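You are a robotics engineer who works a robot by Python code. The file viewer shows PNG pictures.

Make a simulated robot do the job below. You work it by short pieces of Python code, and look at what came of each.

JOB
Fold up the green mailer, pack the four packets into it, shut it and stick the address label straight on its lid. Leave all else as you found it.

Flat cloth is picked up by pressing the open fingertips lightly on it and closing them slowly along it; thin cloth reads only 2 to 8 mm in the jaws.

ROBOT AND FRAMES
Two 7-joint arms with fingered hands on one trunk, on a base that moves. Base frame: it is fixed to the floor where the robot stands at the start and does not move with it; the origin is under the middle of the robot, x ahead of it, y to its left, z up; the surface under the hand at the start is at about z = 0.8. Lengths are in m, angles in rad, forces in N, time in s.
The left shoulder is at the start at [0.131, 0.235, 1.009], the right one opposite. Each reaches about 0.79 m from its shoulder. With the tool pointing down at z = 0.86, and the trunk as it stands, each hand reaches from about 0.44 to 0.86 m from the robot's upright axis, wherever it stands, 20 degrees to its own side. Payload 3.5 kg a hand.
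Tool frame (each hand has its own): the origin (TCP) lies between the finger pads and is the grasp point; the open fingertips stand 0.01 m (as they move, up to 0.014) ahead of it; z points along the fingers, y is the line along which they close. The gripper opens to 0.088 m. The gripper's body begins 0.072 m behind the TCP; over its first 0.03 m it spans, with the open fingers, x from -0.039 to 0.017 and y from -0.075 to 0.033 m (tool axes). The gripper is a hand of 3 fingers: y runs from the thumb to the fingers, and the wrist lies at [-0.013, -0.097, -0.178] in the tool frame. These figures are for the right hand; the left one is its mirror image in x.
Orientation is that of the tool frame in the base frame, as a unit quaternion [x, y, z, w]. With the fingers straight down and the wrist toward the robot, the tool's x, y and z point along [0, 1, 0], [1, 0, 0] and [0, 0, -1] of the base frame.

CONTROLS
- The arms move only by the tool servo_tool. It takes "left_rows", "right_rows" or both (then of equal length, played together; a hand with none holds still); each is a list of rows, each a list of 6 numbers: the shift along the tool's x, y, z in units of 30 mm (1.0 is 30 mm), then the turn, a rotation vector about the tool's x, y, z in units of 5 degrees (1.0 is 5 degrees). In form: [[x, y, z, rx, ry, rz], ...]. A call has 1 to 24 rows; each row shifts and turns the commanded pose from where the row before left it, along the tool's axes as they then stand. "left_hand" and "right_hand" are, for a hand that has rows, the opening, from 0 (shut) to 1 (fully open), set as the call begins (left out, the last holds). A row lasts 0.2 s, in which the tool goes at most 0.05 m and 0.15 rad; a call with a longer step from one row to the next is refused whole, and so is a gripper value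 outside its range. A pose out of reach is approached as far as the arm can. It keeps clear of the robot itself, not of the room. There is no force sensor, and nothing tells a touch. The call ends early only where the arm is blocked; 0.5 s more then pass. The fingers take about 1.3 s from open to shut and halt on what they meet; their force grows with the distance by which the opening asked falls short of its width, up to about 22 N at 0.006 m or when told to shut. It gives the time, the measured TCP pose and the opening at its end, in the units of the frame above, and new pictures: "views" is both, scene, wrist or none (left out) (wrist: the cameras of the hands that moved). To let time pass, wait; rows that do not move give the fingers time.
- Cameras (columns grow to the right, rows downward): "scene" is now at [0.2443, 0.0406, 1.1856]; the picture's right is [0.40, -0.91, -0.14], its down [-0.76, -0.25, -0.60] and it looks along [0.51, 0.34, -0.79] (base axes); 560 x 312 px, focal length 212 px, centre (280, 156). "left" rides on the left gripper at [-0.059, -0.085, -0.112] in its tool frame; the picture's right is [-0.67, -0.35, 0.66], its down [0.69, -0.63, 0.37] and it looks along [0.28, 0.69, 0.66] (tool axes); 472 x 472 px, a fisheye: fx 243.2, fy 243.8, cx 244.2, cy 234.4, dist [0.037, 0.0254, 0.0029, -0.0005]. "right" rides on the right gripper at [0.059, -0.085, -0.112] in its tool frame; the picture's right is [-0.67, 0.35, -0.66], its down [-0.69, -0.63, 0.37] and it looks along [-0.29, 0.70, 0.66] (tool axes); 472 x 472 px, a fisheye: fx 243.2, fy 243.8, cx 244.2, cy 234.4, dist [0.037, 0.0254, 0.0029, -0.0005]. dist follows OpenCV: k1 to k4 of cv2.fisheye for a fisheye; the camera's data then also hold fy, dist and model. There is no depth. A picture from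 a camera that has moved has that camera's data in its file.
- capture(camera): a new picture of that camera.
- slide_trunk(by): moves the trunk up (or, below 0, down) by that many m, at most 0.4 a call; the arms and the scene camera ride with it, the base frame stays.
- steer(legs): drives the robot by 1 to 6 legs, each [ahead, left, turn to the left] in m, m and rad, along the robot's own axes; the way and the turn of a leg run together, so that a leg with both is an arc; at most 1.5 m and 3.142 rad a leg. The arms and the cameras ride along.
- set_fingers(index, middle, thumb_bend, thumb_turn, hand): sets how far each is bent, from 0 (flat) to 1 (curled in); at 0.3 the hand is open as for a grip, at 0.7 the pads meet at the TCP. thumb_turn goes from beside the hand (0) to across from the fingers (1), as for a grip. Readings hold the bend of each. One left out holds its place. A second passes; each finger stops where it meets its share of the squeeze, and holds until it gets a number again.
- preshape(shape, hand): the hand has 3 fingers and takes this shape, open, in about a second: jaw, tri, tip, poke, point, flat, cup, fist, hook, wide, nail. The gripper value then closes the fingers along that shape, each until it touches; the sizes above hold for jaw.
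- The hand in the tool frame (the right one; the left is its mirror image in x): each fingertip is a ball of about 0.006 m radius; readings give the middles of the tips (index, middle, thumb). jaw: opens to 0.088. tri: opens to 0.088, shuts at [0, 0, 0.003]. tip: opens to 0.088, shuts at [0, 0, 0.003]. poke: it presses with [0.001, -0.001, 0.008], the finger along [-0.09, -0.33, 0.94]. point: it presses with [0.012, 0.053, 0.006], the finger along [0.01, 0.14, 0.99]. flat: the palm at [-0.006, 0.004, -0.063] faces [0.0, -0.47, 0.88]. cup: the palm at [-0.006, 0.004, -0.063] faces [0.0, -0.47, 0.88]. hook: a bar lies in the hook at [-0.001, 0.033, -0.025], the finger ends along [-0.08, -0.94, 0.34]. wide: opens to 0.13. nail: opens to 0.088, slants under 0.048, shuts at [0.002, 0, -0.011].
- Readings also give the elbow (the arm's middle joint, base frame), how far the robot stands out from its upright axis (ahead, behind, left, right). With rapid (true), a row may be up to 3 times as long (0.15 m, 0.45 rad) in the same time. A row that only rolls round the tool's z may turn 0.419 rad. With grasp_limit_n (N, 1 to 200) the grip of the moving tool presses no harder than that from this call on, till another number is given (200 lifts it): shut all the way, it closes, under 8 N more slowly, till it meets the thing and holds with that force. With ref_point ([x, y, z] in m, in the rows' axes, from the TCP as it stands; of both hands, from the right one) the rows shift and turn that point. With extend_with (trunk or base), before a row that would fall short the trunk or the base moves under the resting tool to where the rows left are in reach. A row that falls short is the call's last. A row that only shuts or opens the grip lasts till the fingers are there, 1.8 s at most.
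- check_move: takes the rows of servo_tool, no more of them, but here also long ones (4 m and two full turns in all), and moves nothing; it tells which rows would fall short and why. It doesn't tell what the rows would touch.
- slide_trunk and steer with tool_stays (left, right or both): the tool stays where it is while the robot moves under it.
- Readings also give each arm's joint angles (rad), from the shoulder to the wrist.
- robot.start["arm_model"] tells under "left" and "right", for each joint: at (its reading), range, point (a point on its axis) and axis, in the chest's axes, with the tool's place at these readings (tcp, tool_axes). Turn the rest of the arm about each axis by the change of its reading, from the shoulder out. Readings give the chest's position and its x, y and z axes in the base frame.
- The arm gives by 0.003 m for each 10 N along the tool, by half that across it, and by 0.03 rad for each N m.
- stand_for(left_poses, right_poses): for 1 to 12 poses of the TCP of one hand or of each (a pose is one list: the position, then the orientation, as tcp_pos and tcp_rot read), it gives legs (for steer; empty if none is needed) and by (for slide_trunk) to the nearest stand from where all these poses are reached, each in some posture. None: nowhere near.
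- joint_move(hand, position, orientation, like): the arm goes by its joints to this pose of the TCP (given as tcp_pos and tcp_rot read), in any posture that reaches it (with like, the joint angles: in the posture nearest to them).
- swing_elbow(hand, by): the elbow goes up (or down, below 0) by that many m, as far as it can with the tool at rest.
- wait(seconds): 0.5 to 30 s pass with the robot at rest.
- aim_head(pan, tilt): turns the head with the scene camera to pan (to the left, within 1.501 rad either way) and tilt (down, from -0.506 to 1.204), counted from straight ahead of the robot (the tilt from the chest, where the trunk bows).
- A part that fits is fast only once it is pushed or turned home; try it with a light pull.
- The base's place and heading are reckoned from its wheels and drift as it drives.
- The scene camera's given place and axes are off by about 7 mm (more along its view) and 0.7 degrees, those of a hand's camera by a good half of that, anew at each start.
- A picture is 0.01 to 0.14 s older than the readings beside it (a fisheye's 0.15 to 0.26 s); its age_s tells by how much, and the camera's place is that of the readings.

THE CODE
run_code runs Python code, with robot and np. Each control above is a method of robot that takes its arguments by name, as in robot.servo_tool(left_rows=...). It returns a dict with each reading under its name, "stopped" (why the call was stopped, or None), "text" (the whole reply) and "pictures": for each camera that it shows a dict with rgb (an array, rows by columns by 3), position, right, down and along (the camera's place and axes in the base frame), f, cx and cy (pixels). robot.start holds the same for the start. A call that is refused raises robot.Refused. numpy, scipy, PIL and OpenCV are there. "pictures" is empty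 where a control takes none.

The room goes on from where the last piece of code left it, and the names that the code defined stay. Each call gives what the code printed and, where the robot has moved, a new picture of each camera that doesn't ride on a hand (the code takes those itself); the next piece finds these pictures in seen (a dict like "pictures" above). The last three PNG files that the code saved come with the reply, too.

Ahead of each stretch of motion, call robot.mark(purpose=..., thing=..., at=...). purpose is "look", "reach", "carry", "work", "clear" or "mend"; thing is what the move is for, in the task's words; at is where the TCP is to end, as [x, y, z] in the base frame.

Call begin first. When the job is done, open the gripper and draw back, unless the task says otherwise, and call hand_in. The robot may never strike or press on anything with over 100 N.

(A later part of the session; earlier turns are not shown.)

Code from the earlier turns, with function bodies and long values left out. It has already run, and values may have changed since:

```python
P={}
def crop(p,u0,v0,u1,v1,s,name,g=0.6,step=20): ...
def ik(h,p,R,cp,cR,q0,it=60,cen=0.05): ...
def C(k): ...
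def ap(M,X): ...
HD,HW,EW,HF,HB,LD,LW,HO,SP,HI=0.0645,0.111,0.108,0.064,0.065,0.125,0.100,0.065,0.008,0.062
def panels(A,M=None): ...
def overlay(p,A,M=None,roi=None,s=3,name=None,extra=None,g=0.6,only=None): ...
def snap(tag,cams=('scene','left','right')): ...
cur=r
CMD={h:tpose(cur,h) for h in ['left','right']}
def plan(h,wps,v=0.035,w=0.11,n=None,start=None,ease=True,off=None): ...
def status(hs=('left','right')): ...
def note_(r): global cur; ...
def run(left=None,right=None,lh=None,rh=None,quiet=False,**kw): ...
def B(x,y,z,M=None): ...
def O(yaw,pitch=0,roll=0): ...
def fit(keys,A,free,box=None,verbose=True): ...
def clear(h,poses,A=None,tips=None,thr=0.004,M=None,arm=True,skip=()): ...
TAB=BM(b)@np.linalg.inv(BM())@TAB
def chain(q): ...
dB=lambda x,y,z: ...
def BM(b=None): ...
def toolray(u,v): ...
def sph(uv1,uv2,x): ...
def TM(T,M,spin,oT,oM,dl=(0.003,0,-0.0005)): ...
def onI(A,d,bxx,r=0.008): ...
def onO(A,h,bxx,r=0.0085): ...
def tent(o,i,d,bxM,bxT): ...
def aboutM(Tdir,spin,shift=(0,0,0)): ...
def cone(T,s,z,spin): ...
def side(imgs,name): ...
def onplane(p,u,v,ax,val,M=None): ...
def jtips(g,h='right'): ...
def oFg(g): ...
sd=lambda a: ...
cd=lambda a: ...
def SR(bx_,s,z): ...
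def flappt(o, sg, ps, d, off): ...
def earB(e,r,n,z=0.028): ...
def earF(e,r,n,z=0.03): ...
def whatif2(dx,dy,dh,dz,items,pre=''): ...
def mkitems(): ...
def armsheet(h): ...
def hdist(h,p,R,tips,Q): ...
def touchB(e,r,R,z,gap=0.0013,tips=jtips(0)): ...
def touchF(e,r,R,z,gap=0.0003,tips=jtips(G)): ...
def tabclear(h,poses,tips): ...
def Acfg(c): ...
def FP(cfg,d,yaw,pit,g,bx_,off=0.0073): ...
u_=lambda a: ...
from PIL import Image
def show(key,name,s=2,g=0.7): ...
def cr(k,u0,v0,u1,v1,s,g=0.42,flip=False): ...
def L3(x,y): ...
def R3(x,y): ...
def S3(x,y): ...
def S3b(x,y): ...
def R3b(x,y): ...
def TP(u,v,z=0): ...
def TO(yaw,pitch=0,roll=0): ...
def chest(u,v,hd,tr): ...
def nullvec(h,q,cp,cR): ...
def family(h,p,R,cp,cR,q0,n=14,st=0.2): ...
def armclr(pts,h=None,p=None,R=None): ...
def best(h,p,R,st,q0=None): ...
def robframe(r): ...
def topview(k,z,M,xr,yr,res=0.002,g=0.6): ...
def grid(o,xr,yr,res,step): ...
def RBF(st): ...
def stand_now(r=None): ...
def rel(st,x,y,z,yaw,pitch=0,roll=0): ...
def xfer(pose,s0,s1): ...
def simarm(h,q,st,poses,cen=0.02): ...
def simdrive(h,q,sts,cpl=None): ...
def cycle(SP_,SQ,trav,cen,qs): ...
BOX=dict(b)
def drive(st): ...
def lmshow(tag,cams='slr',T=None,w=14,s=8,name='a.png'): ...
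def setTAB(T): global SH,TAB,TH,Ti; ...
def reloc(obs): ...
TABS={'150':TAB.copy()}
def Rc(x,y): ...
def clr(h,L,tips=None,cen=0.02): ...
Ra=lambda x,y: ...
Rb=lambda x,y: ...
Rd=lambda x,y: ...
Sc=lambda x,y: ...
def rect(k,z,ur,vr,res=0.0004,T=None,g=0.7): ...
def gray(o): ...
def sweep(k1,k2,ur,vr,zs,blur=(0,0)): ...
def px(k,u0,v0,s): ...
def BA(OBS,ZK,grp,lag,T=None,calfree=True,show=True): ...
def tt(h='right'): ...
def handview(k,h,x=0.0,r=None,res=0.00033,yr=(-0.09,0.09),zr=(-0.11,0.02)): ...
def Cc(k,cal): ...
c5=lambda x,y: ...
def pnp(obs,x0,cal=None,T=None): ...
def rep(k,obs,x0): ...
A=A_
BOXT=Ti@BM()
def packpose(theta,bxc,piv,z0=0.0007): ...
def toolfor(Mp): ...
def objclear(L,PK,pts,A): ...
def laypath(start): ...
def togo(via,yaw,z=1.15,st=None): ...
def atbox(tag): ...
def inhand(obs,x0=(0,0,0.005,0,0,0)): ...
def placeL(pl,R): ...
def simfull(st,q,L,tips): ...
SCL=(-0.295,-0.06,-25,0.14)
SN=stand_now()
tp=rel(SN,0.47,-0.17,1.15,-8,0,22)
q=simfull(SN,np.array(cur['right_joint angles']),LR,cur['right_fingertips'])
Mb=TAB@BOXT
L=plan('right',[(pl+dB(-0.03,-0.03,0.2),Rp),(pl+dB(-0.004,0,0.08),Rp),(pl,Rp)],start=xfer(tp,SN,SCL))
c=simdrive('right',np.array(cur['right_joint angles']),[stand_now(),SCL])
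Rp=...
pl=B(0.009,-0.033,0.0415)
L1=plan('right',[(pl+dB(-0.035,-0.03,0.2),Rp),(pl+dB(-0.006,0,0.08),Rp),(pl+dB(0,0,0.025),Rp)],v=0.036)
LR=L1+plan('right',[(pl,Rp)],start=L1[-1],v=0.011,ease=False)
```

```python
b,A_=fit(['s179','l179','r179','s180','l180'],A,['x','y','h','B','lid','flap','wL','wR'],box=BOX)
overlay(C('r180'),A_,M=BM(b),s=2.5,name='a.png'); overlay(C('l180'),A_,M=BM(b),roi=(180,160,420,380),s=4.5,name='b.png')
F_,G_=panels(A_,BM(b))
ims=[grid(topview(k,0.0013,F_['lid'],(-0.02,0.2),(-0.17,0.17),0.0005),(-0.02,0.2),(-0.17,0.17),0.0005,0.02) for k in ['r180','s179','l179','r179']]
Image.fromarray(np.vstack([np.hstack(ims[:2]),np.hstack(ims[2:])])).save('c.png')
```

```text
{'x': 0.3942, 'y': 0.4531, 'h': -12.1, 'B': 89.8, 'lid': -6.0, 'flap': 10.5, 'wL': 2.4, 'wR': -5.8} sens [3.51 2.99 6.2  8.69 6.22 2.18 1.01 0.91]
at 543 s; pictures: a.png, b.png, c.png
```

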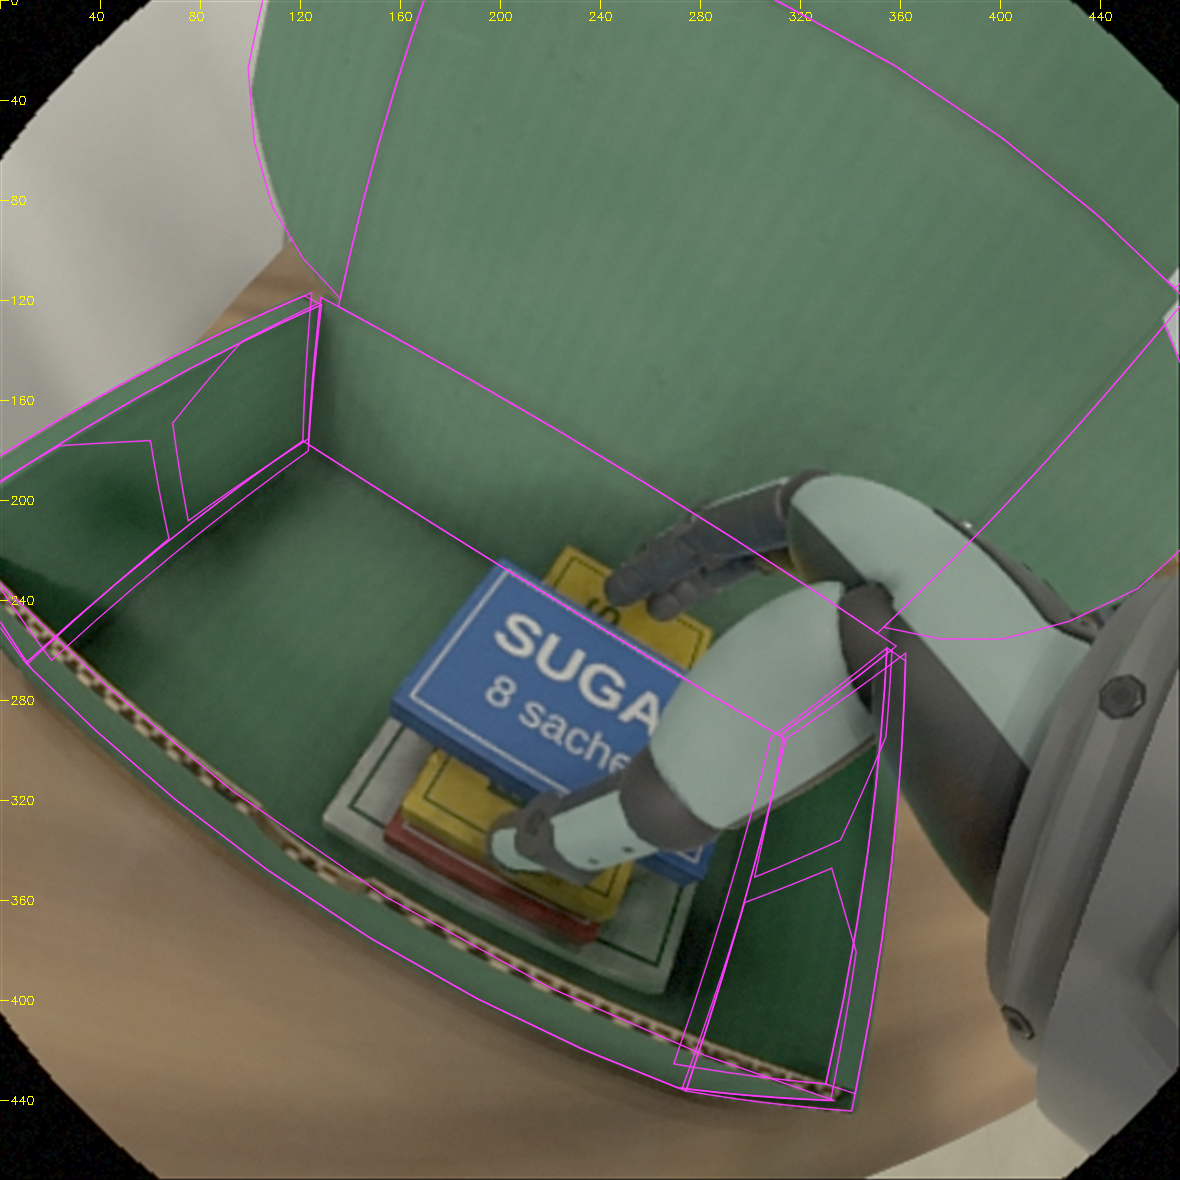

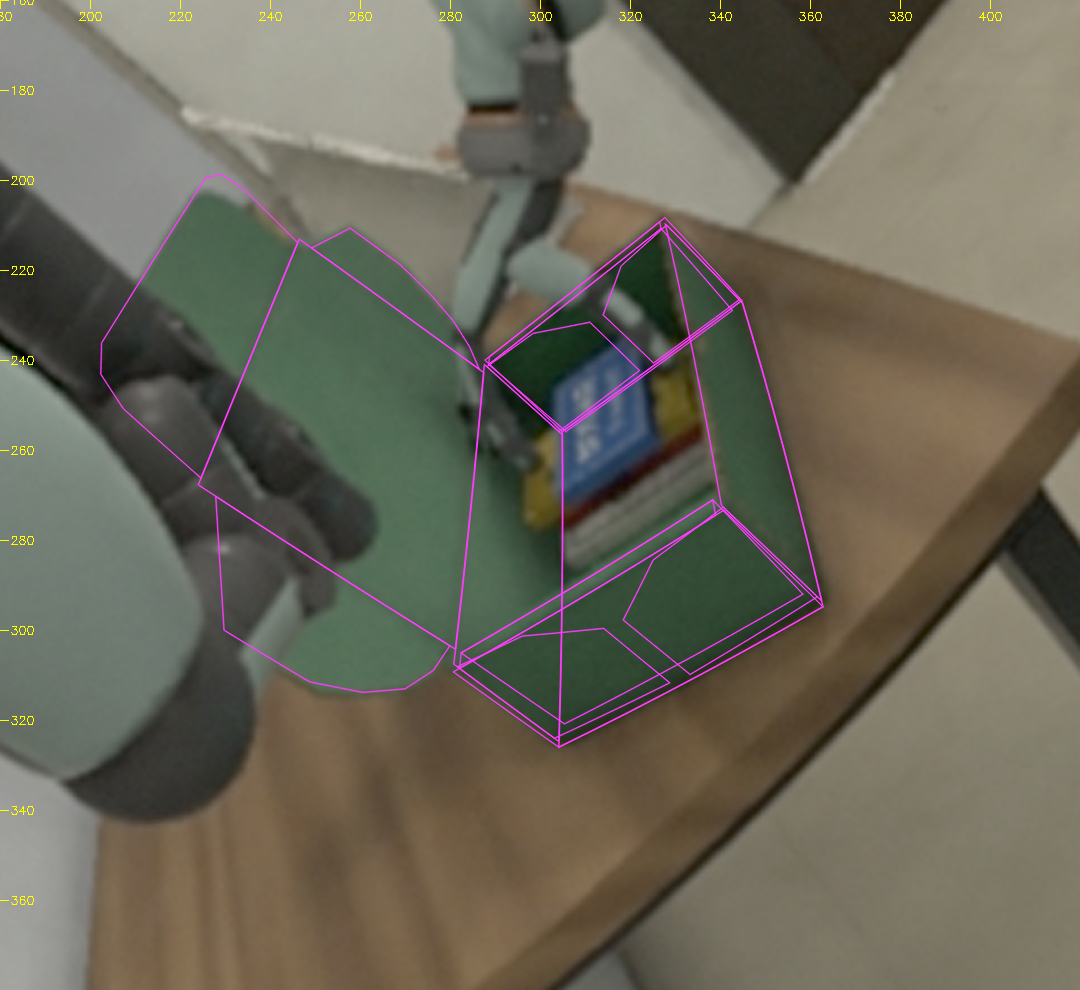

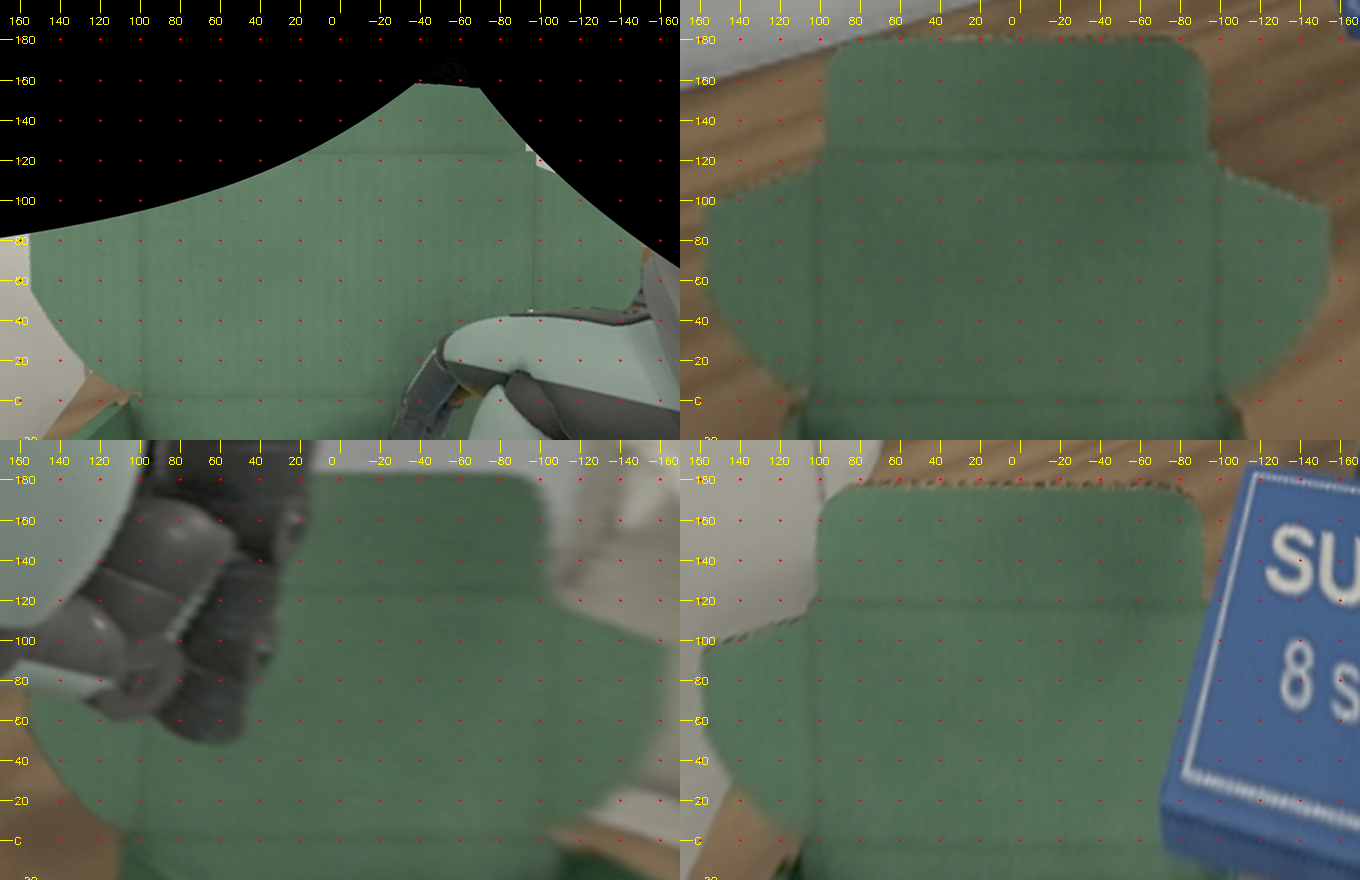

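```python
BOX.update(x=0.3925,y=0.454,h=-12.1); A.update(B=86,lid=0,flap=4,wL=1,wR=1)
LWr=0.0985
def lidframe(al,hx=None):
    hx=HD+HB*cd(A['B']) if hx is None else hx
    H=np.array([hx,0,0.066]); el=np.array([-cd(al),0,sd(al)]); ni=np.array([-sd(al),0,-cd(al)]); return H,el,ni   # hinge, along lid, inner normal
def wingpt(s_,d,sl,w,al,off=0):
    H,el,ni=lidframe(al); y=np.array([0,s_,0.]); return H+el*sl+y*LWr+d*(y*cd(w)+ni*sd(w))+off*(y*sd(w)-ni*cd(w))
def WO(s_,psi,dl=20): return O(s_*psi,0,-s_*(90-dl))
AL0=94
HS={'left':1,'right':-1}
def wingplan(h,starts=None):
    s_=HS[h]; tip=np.array([0,0,0.003])
    pre=(B(*wingpt(s_,0.095,0.082,0,AL0)),WO(s_,0))
    grip=(B(*wingpt(s_,0.044,0.082,0,AL0))-WO(s_,0)@tip,WO(s_,0))
    ph1=[(B(*wingpt(s_,0.044,0.082,w,AL0))-WO(s_,w*0.7)@tip,WO(s_,w*0.7)) for w in np.linspace(0,50,8)[1:]]
    f=np.array([-s_*0.005,0.0235,0.003]); ph2=[]
    for t in np.linspace(0,1,7)[1:]:
        w=50+52*t; R=WO(s_,35*(1-t)); ph2.append((B(*wingpt(s_,0.043-0.0085*t,0.086,w,AL0,0.0075))-R@f,R))
    ph3=[(B(*wingpt(s_,0.0345,0.086,102,al,0.0075))-WO(s_,0)@f,WO(s_,0)) for al in np.linspace(AL0,42,9)[1:]]
    return pre,grip,ph1,ph2,ph3
cp_=np.array(cur['chest position']); cR_=np.array(cur['chest axes']).T
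def trace(h,L,q=None,every=4):
    q=np.array(cur[h+'_joint angles']) if q is None else q; mm=9; me=0; out=[]
    for p,R in L:
        q,e,m,pts=ik(h,p,R,np.array(cur['chest position']),np.array(cur['chest axes']).T,q,it=14,cen=0.02); out.append((q.round(1).tolist(),round(e,3),ap(np.linalg.inv(BM()),pts[3]).round(2).tolist()))
    for o in out[::every]+out[-1:]: print('   ',o)
    return q
for h in HS:
    pre,grip,ph1,ph2,ph3=wingplan(h); s_=HS[h]
    if h=='right': L=plan(h,[(CMD[h][0]+dB(-0.012,-0.008,0.06),CMD[h][1]),(B(-0.015,-0.13,0.15),O(0,0,50)),(B(0.02,-0.2,0.15),WO(-1,0)),pre])
    else: L=plan(h,[(B(0.0,0.24,0.19),O(-25,10,-45)),pre])
    print(h,len(L)); trace(h,L+[grip]+ph1+ph2+ph3); clr(h,L+[grip]+ph1+ph2+ph3,jtips(0.4,h)); clear(h,L,A,tips=jtips(0.6,h),thr=0.015)
```

```text
left 17
    ([1.1, 1.8, -1.2, 2.0, -0.3, 1.0, 1.2], np.float64(0.0), [-0.39, 0.54, 0.44])
    ([1.1, 1.8, -1.2, 1.9, -0.3, 0.8, 1.7], np.float64(0.0), [-0.37, 0.54, 0.43])
    ([1.2, 1.6, -1.4, 1.9, -0.3, 0.6, 2.2], np.float64(0.0), [-0.33, 0.53, 0.41])
    ([1.3, 1.4, -1.5, 1.7, -0.1, 0.4, 2.3], np.float64(0.0), [-0.28, 0.51, 0.39])
    ([1.1, 1.2, -1.4, 1.6, 0.4, 0.4, 2.2], np.float64(0.0), [-0.25, 0.48, 0.33])
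    ([0.6, 1.0, -0.7, 1.9, 0.6, -0.4, 2.0], np.float64(0.0), [-0.3, 0.47, 0.21])
    ([0.3, 0.4, -0.3, 2.1, 0.3, -1.0, 2.1], np.float64(0.0), [-0.36, 0.36, 0.09])
    ([0.4, 0.8, -0.5, 2.0, 0.8, -0.6, 1.7], np.float64(0.0), [-0.33, 0.44, 0.15])
    ([0.6, 1.0, -0.8, 1.9, 1.2, -0.3, 1.3], np.float64(0.0), [-0.3, 0.48, 0.22])
    ([0.5, 1.0, -0.7, 2.0, 1.1, -0.3, 1.3], np.float64(0.0), [-0.33, 0.48, 0.2])
    ([0.4, 1.0, -0.7, 2.0, 1.1, -0.2, 1.3], np.float64(0.0), [-0.34, 0.48, 0.19])
left 39 margin 0.40 err 0.0000 {'sheet': (0.414, 'tip0', 30), 'wall': (0.233, 'palm', 16), 'shelf': (0.282, 'fore', 0), 'block': (0.636, 'tip0', 30)} elbow [ 0.05 -0.43  0.19] [ 0.43  0.96 -0.75  1.96  1.07 -0.21  1.27]
left n 17 joint margin 0.54 ikerr 0.0000 {}
right 13
    ([1.3, 0.8, -1.5, 1.9, 0.8, -1.1, 2.1], np.float64(0.0), [-0.17, -0.37, 0.31])
    ([1.1, 1.1, -1.2, 2.1, 0.9, -0.9, 2.0], np.float64(0.0), [-0.23, -0.45, 0.32])
    ([1.2, 1.4, -1.5, 1.9, 1.0, 0.1, 1.6], np.float64(0.0), [-0.29, -0.49, 0.37])
    ([1.3, 1.2, -1.7, 1.5, 0.7, 0.6, 1.9], np.float64(0.0), [-0.24, -0.46, 0.36])
    ([0.5, 0.9, -0.5, 1.8, 1.0, -0.4, 1.6], np.float64(0.0), [-0.32, -0.44, 0.19])
    ([0.3, 0.4, -0.2, 2.1, 0.4, -0.9, 1.9], np.float64(0.0), [-0.37, -0.33, 0.08])
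    ([0.4, 0.8, -0.4, 2.0, 1.0, -0.6, 1.5], np.float64(0.0), [-0.35, -0.42, 0.15])
    ([0.5, 1.0, -0.7, 1.9, 1.5, -0.3, 1.1], np.float64(0.0), [-0.32, -0.46, 0.21])
    ([0.4, 1.0, -0.7, 2.0, 1.4, -0.3, 1.0], np.float64(0.0), [-0.34, -0.46, 0.2])
    ([0.4, 1.0, -0.7, 2.0, 1.4, -0.2, 0.9], np.float64(0.0), [-0.35, -0.46, 0.2])
right 35 margin 0.38 err 0.0000 {'sheet': (0.051, 'palm', 12), 'wall': (0.414, 'f1', 13), 'shelf': (0.488, 'fore', 2), 'block': (0.361, 'palm', 12)} elbow [-0.37  0.41  0.2 ] [ 0.4   1.   -0.71  1.95  1.41 -0.2   0.94]
right n 13 joint margin 0.38 ikerr 0.0000 {'lid/f1': (np.float64(13.3), 0)}
at 543 s; pictures: none, as the robot has not moved
```

```python
def wingplan(h,dl=30,pm=25,w1=50,w2=102):
    s_=HS[h]; tip=np.array([0,0,0.003]); W=lambda psi:WO(s_,psi,dl)
    pre=(B(*wingpt(s_,0.092,0.10,0,AL0)),W(0))
    grip=(B(*wingpt(s_,0.043,0.080,0,AL0))-W(0)@tip,W(0))
    ph1=[(B(*wingpt(s_,0.043,0.080,w,AL0))-W(pm*w/w1)@tip,W(pm*w/w1)) for w in np.linspace(0,w1,8)[1:]]
    f=np.array([-s_*0.005,0.0235,0.003]); ph2=[]
    for t in np.linspace(0,1,7)[1:]:
        w=w1+(w2-w1)*t; R=W(pm*(1-t)); ph2.append((B(*wingpt(s_,0.039-0.008*t,0.084,w,AL0,0.0075))-R@f,R))
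    ph3=[(B(*wingpt(s_,0.031,0.084,w2,al,0.0075))-W(0)@f,W(0)) for al in np.linspace(AL0,42,9)[1:]]
    return pre,grip,ph1,ph2,ph3
for dl,pm in [(32,22),(40,25)]:
  for h in HS:
    pre,grip,ph1,ph2,ph3=wingplan(h,dl,pm); s_=HS[h]
    if h=='right': L=plan(h,[(CMD[h][0]+dB(-0.012,-0.008,0.06),CMD[h][1]),(B(-0.015,-0.13,0.16),O(0,0,45)),(B(0.02,-0.195,0.165),pre[1]),pre])
    else: L=plan(h,[(B(0.0,0.24,0.2),O(-25,10,-40)),pre])
    print(dl,pm,h,len(L)); trace(h,L+[grip]+ph1+ph2+ph3,every=3); clr(h,L+[grip]+ph1+ph2+ph3,jtips(0.4,h))
```

```text
32 22 left 16
    ([1.1, 1.9, -1.2, 2.0, -0.3, 1.0, 1.2], np.float64(0.0), [-0.39, 0.54, 0.44])
    ([1.1, 1.8, -1.2, 2.0, -0.3, 0.8, 1.5], np.float64(0.0), [-0.38, 0.54, 0.44])
    ([1.1, 1.7, -1.3, 1.9, -0.4, 0.6, 2.0], np.float64(0.0), [-0.35, 0.53, 0.42])
    ([1.4, 1.6, -1.5, 1.9, -0.5, 0.5, 2.5], np.float64(0.0), [-0.32, 0.52, 0.42])
    ([1.4, 1.4, -1.7, 1.8, -0.1, 0.3, 2.5], np.float64(0.0), [-0.27, 0.5, 0.41])
    ([1.4, 1.3, -1.6, 1.7, 0.3, 0.2, 2.4], np.float64(0.0), [-0.24, 0.48, 0.38])
    ([1.1, 1.2, -1.3, 1.8, 0.6, -0.2, 2.2], np.float64(0.0), [-0.24, 0.48, 0.33])
    ([0.8, 1.1, -0.9, 2.0, 0.6, -0.6, 2.2], np.float64(0.0), [-0.27, 0.48, 0.26])
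    ([0.6, 1.0, -0.7, 2.1, 0.6, -0.8, 2.2], np.float64(0.0), [-0.29, 0.47, 0.21])
    ([0.7, 1.0, -0.8, 2.0, 0.8, -0.6, 1.9], np.float64(0.0), [-0.28, 0.47, 0.23])
    ([0.8, 1.1, -0.9, 2.0, 1.0, -0.5, 1.6], np.float64(0.0), [-0.27, 0.48, 0.26])
    ([0.6, 1.1, -0.8, 2.0, 0.9, -0.5, 1.6], np.float64(0.0), [-0.29, 0.48, 0.23])
    ([0.5, 1.0, -0.8, 2.1, 0.9, -0.5, 1.6], np.float64(0.0), [-0.32, 0.48, 0.21])
    ([0.5, 1.0, -0.8, 2.0, 0.9, -0.5, 1.6], np.float64(0.0), [-0.32, 0.48, 0.2])
left 38 margin 0.42 err 0.0000 {'sheet': (0.414, 'tip0', 29), 'wall': (0.235, 'palm', 15), 'shelf': (0.273, 'elbow', 10), 'block': (0.634, 'tip0', 29)} elbow [ 0.07 -0.43  0.21] [ 0.51  1.   -0.76  2.04  0.86 -0.48  1.59]
32 22 right 11
    ([1.3, 0.8, -1.5, 1.9, 0.8, -1.1, 2.1], np.float64(0.0), [-0.17, -0.37, 0.31])
    ([1.2, 1.1, -1.3, 2.1, 0.9, -1.0, 2.0], np.float64(0.0), [-0.21, -0.43, 0.33])
    ([1.0, 1.4, -1.2, 2.1, 1.0, -0.4, 1.7], np.float64(0.0), [-0.29, -0.49, 0.35])
    ([1.6, 1.3, -2.0, 1.7, 0.9, 0.4, 1.8], np.float64(0.0), [-0.24, -0.46, 0.42])
    ([1.2, 1.2, -1.5, 1.7, 1.1, -0.0, 1.6], np.float64(0.0), [-0.24, -0.46, 0.35])
    ([0.7, 1.1, -0.8, 1.9, 0.8, -0.5, 1.9], np.float64(0.0), [-0.28, -0.47, 0.26])
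    ([0.5, 0.9, -0.6, 2.0, 0.7, -0.9, 2.1], np.float64(0.0), [-0.31, -0.44, 0.19])
    ([0.6, 1.0, -0.6, 2.0, 0.9, -0.7, 1.8], np.float64(0.0), [-0.31, -0.46, 0.21])
    ([0.7, 1.1, -0.8, 1.9, 1.2, -0.5, 1.4], np.float64(0.0), [-0.28, -0.46, 0.25])
    ([0.6, 1.1, -0.7, 2.0, 1.1, -0.5, 1.5], np.float64(0.0), [-0.3, -0.47, 0.24])
    ([0.5, 1.1, -0.7, 2.0, 1.0, -0.5, 1.5], np.float64(0.0), [-0.32, -0.47, 0.22])
    ([0.5, 1.0, -0.7, 2.0, 1.0, -0.5, 1.4], np.float64(0.0), [-0.33, -0.47, 0.21])
right 33 margin 0.36 err 0.0000 {'sheet': (0.056, 'palm', 10), 'wall': (0.413, 'f1', 11), 'shelf': (0.486, 'palm', 10), 'block': (0.37, 'palm', 10)} elbow [-0.36  0.42  0.21] [ 0.46  1.03 -0.71  2.03  1.   -0.46  1.43]
40 25 left 15
    ([1.1, 1.9, -1.2, 2.0, -0.3, 1.0, 1.2], np.float64(0.0), [-0.39, 0.54, 0.44])
    ([1.1, 1.8, -1.2, 2.0, -0.3, 0.8, 1.5], np.float64(0.0), [-0.38, 0.54, 0.44])
    ([1.1, 1.7, -1.3, 2.0, -0.4, 0.6, 2.0], np.float64(0.0), [-0.36, 0.53, 0.43])
    ([1.4, 1.6, -1.5, 1.9, -0.5, 0.5, 2.5], np.float64(0.0), [-0.31, 0.52, 0.42])
    ([1.6, 1.4, -1.8, 1.8, -0.1, 0.2, 2.6], np.float64(0.0), [-0.26, 0.49, 0.42])
    ([1.5, 1.2, -1.8, 1.7, 0.4, -0.0, 2.4], np.float64(0.0), [-0.21, 0.45, 0.4])
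    ([1.2, 1.2, -1.4, 1.9, 0.6, -0.5, 2.3], np.float64(0.0), [-0.23, 0.48, 0.35])
    ([0.9, 1.1, -1.0, 2.1, 0.6, -0.9, 2.4], np.float64(0.0), [-0.25, 0.47, 0.28])
    ([0.8, 1.0, -0.8, 2.1, 0.7, -1.0, 2.2], np.float64(0.0), [-0.27, 0.47, 0.25])
    ([0.8, 1.1, -0.9, 2.0, 0.9, -0.7, 1.8], np.float64(0.0), [-0.26, 0.48, 0.27])
    ([0.8, 1.1, -0.9, 2.0, 1.0, -0.6, 1.7], np.float64(0.0), [-0.27, 0.48, 0.27])
    ([0.7, 1.1, -0.8, 2.1, 0.9, -0.7, 1.7], np.float64(0.0), [-0.29, 0.48, 0.24])
    ([0.6, 1.0, -0.8, 2.1, 0.8, -0.7, 1.7], np.float64(0.0), [-0.31, 0.48, 0.22])
    ([0.6, 1.0, -0.8, 2.1, 0.8, -0.7, 1.7], np.float64(0.0), [-0.31, 0.48, 0.22])
left 37 margin 0.35 err 0.0000 {'sheet': (0.414, 'tip0', 28), 'wall': (0.237, 'palm', 14), 'shelf': (0.265, 'elbow', 14), 'block': (0.634, 'tip0', 15)} elbow [ 0.08 -0.42  0.22] [ 0.59  1.02 -0.8   2.09  0.83 -0.67  1.7 ]
40 25 right 11
    ([1.3, 0.8, -1.5, 1.9, 0.8, -1.1, 2.1], np.float64(0.0), [-0.17, -0.37, 0.31])
    ([1.2, 1.1, -1.3, 2.1, 0.9, -1.0, 2.0], np.float64(0.0), [-0.21, -0.43, 0.33])
    ([1.0, 1.4, -1.2, 2.1, 1.0, -0.4, 1.7], np.float64(0.0), [-0.29, -0.49, 0.36])
    ([1.1, 1.3, -1.2, 1.7, 2.0, -0.3, 0.7], np.float64(0.0), [-0.27, -0.48, 0.36])
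    ([1.2, 1.2, -1.3, 1.8, 1.2, -0.3, 1.6], np.float64(0.0), [-0.24, -0.46, 0.35])
    ([0.9, 1.1, -0.9, 2.0, 0.8, -0.7, 2.0], np.float64(0.0), [-0.27, -0.47, 0.29])
    ([0.7, 1.0, -0.7, 2.1, 0.7, -1.1, 2.3], np.float64(0.0), [-0.28, -0.45, 0.23])
    ([0.7, 1.0, -0.7, 2.1, 0.9, -0.9, 1.9], np.float64(0.0), [-0.29, -0.46, 0.23])
    ([0.8, 1.1, -0.8, 2.0, 1.2, -0.7, 1.5], np.float64(0.0), [-0.27, -0.46, 0.26])
    ([0.7, 1.1, -0.8, 2.0, 1.1, -0.7, 1.6], np.float64(0.0), [-0.29, -0.47, 0.25])
    ([0.6, 1.1, -0.7, 2.1, 1.0, -0.7, 1.6], np.float64(0.0), [-0.31, -0.47, 0.23])
    ([0.5, 1.0, -0.7, 2.1, 0.9, -0.6, 1.6], np.float64(0.0), [-0.32, -0.47, 0.22])
right 33 margin 0.36 err 0.0000 {'sheet': (0.06, 'palm', 10), 'wall': (0.412, 'f1', 11), 'shelf': (0.479, 'palm', 10), 'block': (0.372, 'f1', 10)} elbow [-0.35  0.42  0.22] [ 0.51  1.03 -0.72  2.09  0.94 -0.65  1.56]
at 543 s; pictures: none, as the robot has not moved
```

```python
DL=35; PM=22
pres={h:(B(*wingpt(HS[h],0.085,0.105,0,AL0)),WO(HS[h],3,DL)) for h in HS}
LRr=plan('right',[(CMD['right'][0]+dB(-0.012,-0.008,0.06),CMD['right'][1]),(B(-0.015,-0.13,0.16),O(0,0,42)),(B(0.015,-0.188,0.17),pres['right'][1]),pres['right']],v=0.028,n=16)
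LL=plan('left',[(B(0.0,0.235,0.2),O(-25,10,-38)),pres['left']],n=16)
print(len(LRr),len(LL)); clear('right',LRr,A,tips=jtips(0.78,'right'),thr=0.015); clear('left',LL,A,tips=jtips(0.78,'left'),thr=0.015); clr('right',LRr)
robot.mark(purpose='reach',thing='green mailer: the wings of its lid',at=B(*wingpt(-1,0.043,0.08,0,AL0)).tolist())
note_(robot.preshape(shape='jaw',hand='left'))
run(left=LL+[LL[-1]]*2,right=LRr+[LRr[-1]]*2,lh=0.6); print(cur['left_joint angles'],cur['right_joint angles'])
snap('181'); TABS['181']=TAB.copy()
overlay(C('l181'),A,s=2,name='a.png'); overlay(C('r181'),A,s=2,name='b.png'); overlay(C('s181'),A,roi=(200,20,420,190),s=5,name='c.png');
```

```text
16 16
right n 16 joint margin 0.36 ikerr 0.0000 {'B/f1': (np.float64(12.2), 0), 'B/tip1': (np.float64(11.7), 0), 'lid/f1': (np.float64(8.5), 0), 'lid/tip1': (np.float64(10.3), 0)}
left n 16 joint margin 0.36 ikerr 0.0000 {}
right 16 margin 0.36 err 0.0000 {'sheet': (0.064, 'palm', 15), 'wall': (0.411, 'tip1', 0), 'shelf': (0.479, 'palm', 15), 'block': (0.367, 'f1', 15)} elbow [-0.3   0.45  0.33] [ 1.01  1.26 -1.07  1.7   1.92 -0.33  0.81]
left tcp(box) [ 75.9 179.1 171.5] err mm [-0.4 -4.4  0.8] deg [ 0.1  0.1 -0.2] w 0.0526 bend [0.46, 0.46, 0.46, 1.0] 
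   tips(box) [[108.9, 174.4, 173.1], [107.3, 182.5, 162.1], [43.0, 175.3, 169.9]]
right tcp(box) [  76.3 -182.1  170. ] err mm [-0.1  1.4 -0.7] deg [-0.1 -0.2 -0. ] w 0.0664 bend [0.4, 0.4, 0.4, 0.98] 
   tips(box) [[115.8, -178.7, 173.0], [115.2, -186.6, 161.0], [36.3, -177.2, 168.3]]
[1.407, 1.295, -1.63, 1.756, -0.209, 0.031, 2.939] [1.546, 1.309, -1.845, 1.726, 0.899, 0.154, 1.819]
at 548 s; pictures: scene, a.png, b.png, c.png
```

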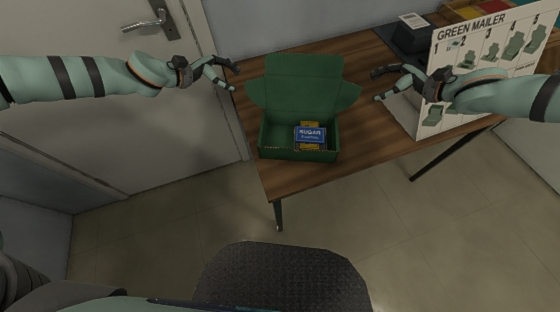

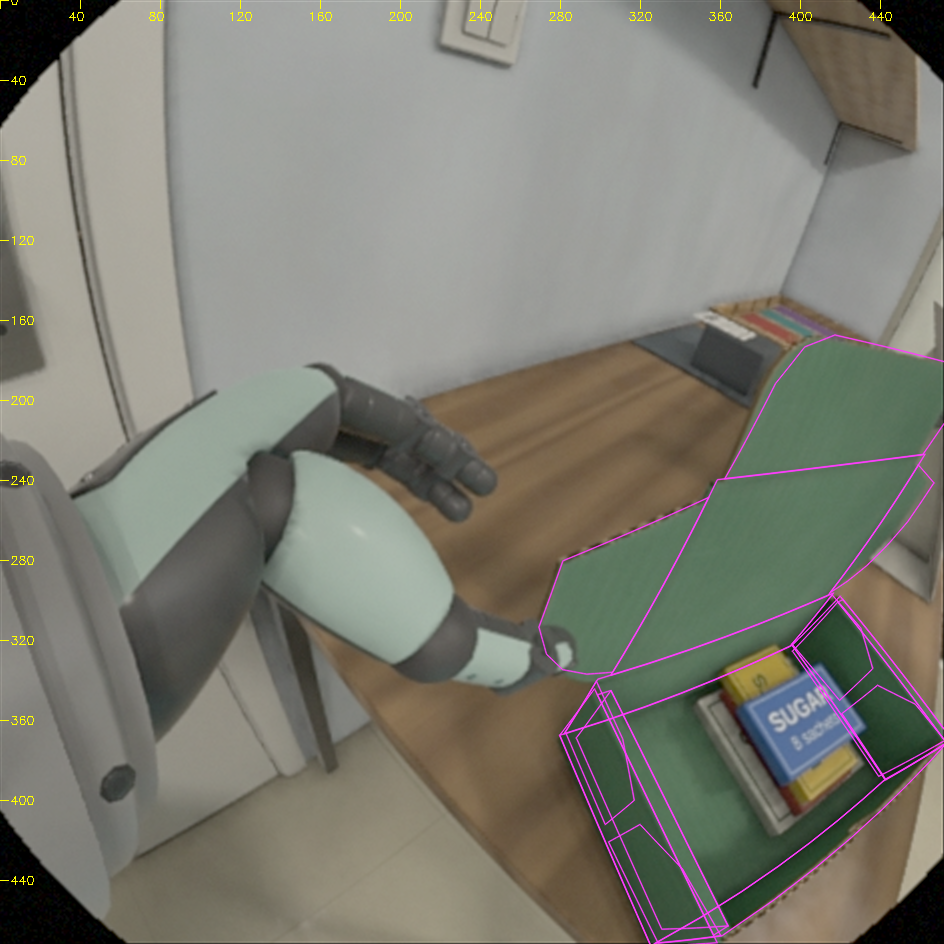

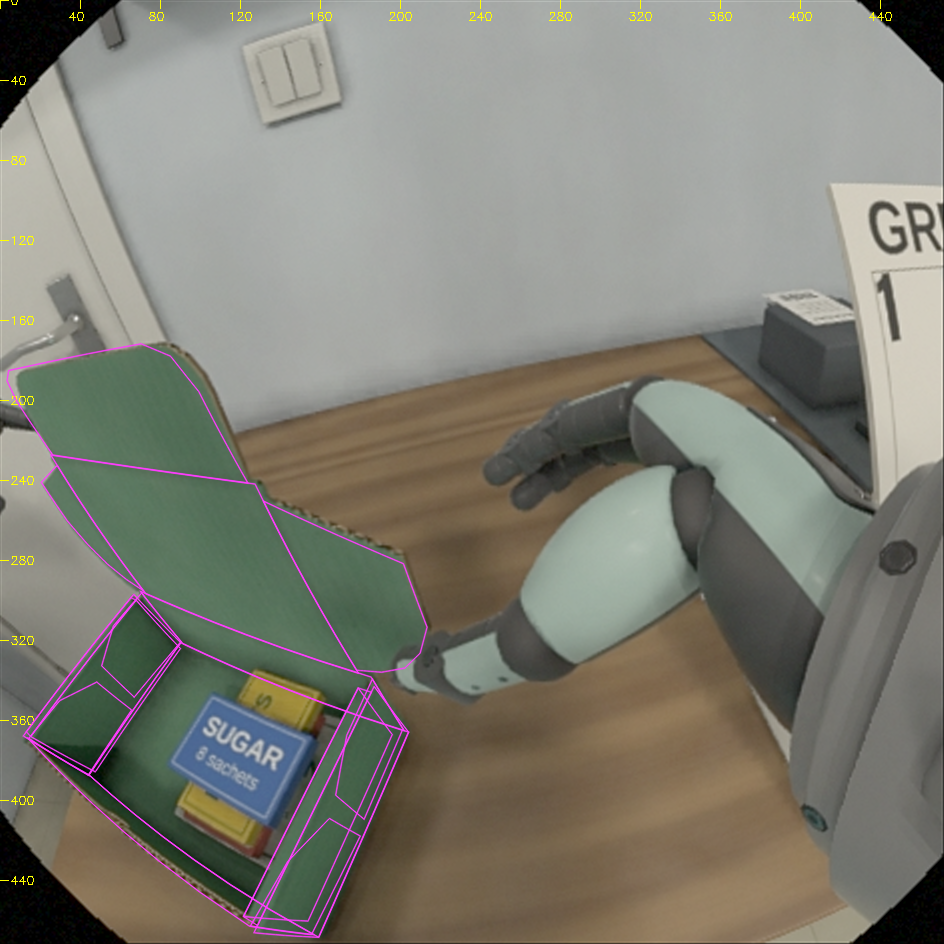

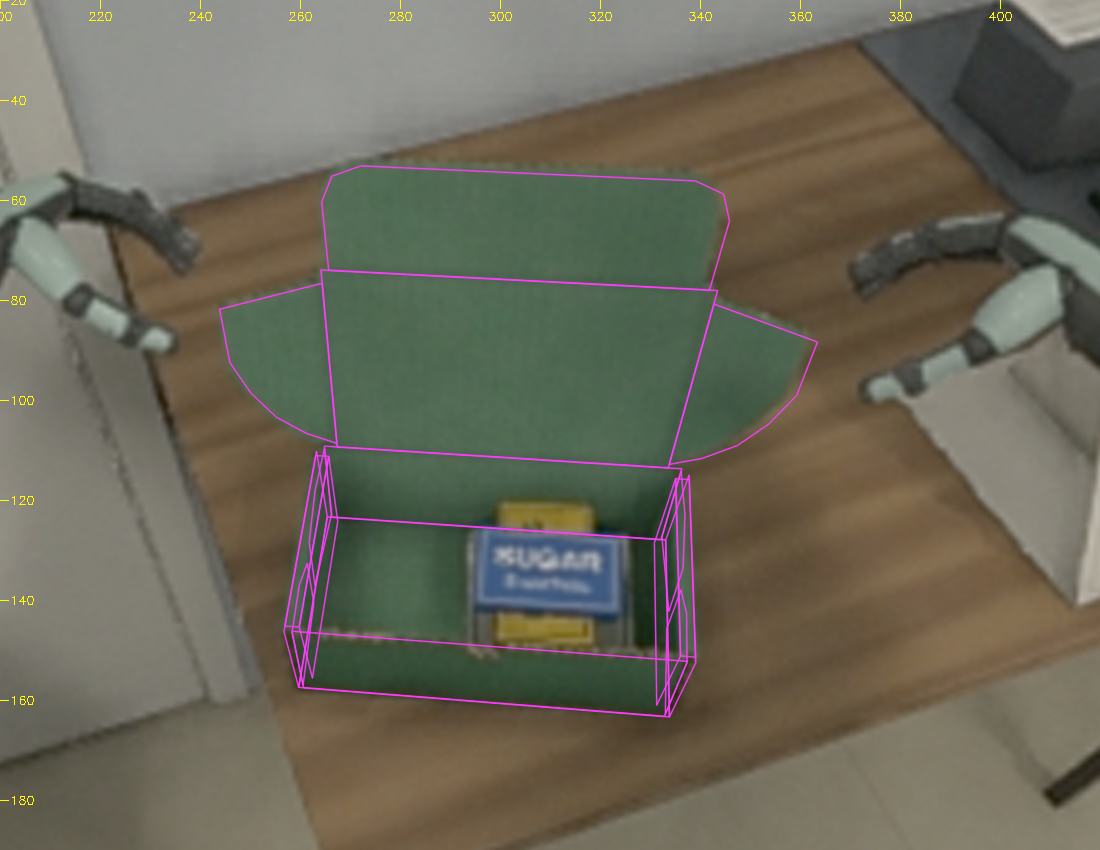

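```python
crop(P['l181'],265,155,472,472,4.4,'a.png',g=0.55,step=10); crop(P['r181'],0,160,225,472,4.4,'b.png',g=0.55,step=10)
```

```text
at 548 s; pictures: a.png, b.png
```

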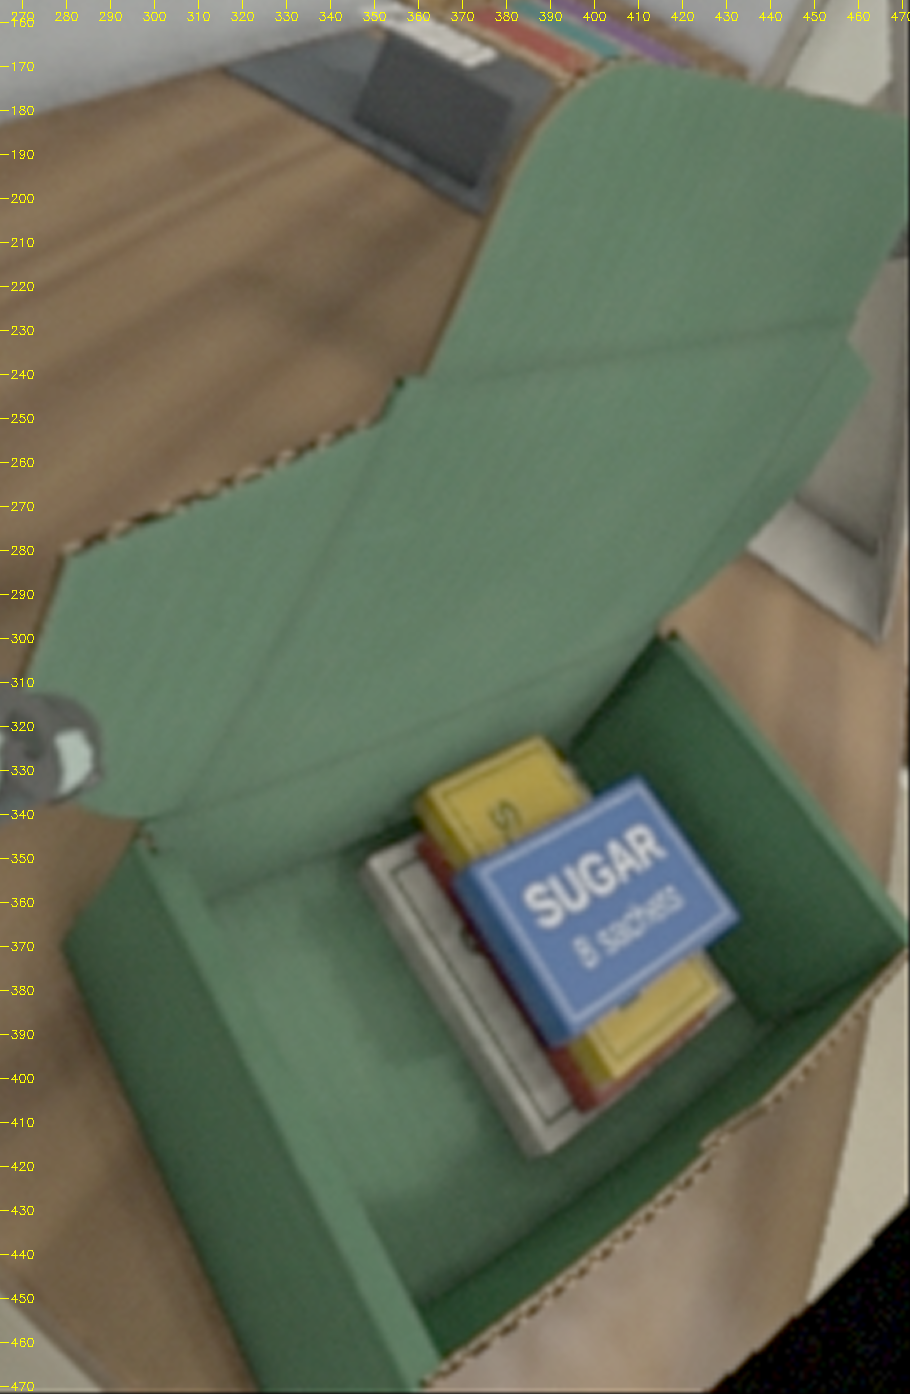

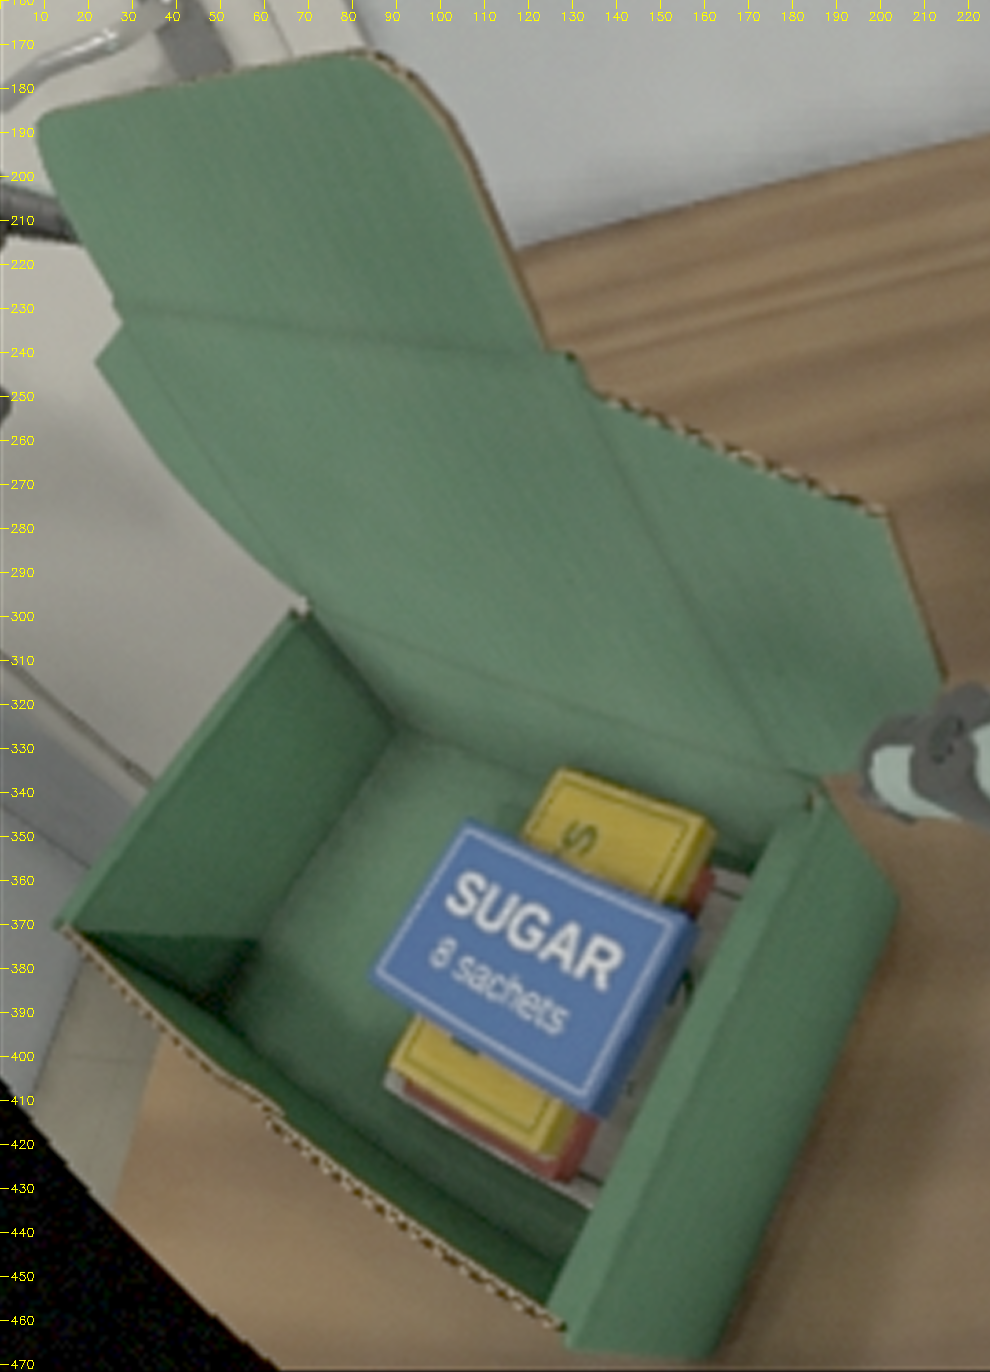

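```python
import inspect
print(BOX, A, AL0)
status()
```

```text
{'x': 0.3925, 'y': 0.454, 'z': 0.802, 'h': -12.1, 'rx': 0, 'ry': 0} {'F': 91, 'B': 86, 'lid': 0, 'flap': 4, 'eFL': 88, 'eFR': 88, 'eBL': 88, 'eBR': 87.62436253814062, 'wL': 1, 'wR': 1, 'oL': 89, 'oR': 89, 'sL': 90, 'sR': 90, 'iL': 90, 'iR': 90} 94
left tcp(box) [ 75.9 179.1 171.5] err mm [-0.4 -4.4  0.8] deg [ 0.1  0.1 -0.2] w 0.0526 bend [0.46, 0.46, 0.46, 1.0] 
   tips(box) [[108.9, 174.4, 173.1], [107.3, 182.5, 162.1], [43.0, 175.3, 169.9]]
right tcp(box) [  76.3 -182.1  170. ] err mm [-0.1  1.4 -0.7] deg [-0.1 -0.2 -0. ] w 0.0664 bend [0.4, 0.4, 0.4, 0.98] 
   tips(box) [[115.8, -178.7, 173.0], [115.2, -186.6, 161.0], [36.3, -177.2, 168.3]]
at 548 s; pictures: none, as the robot has not moved
```

```python
print(HD,HW,HF,HB,EW,LD,LW,LWr,HO,SP,HI)
show('s181','a.png',3); show('l181','b.png',2); show('r181','c.png',2)
```

```text
0.0645 0.111 0.064 0.065 0.108 0.125 0.1 0.0985 0.065 0.008 0.062
at 548 s; pictures: a.png, b.png, c.png
```

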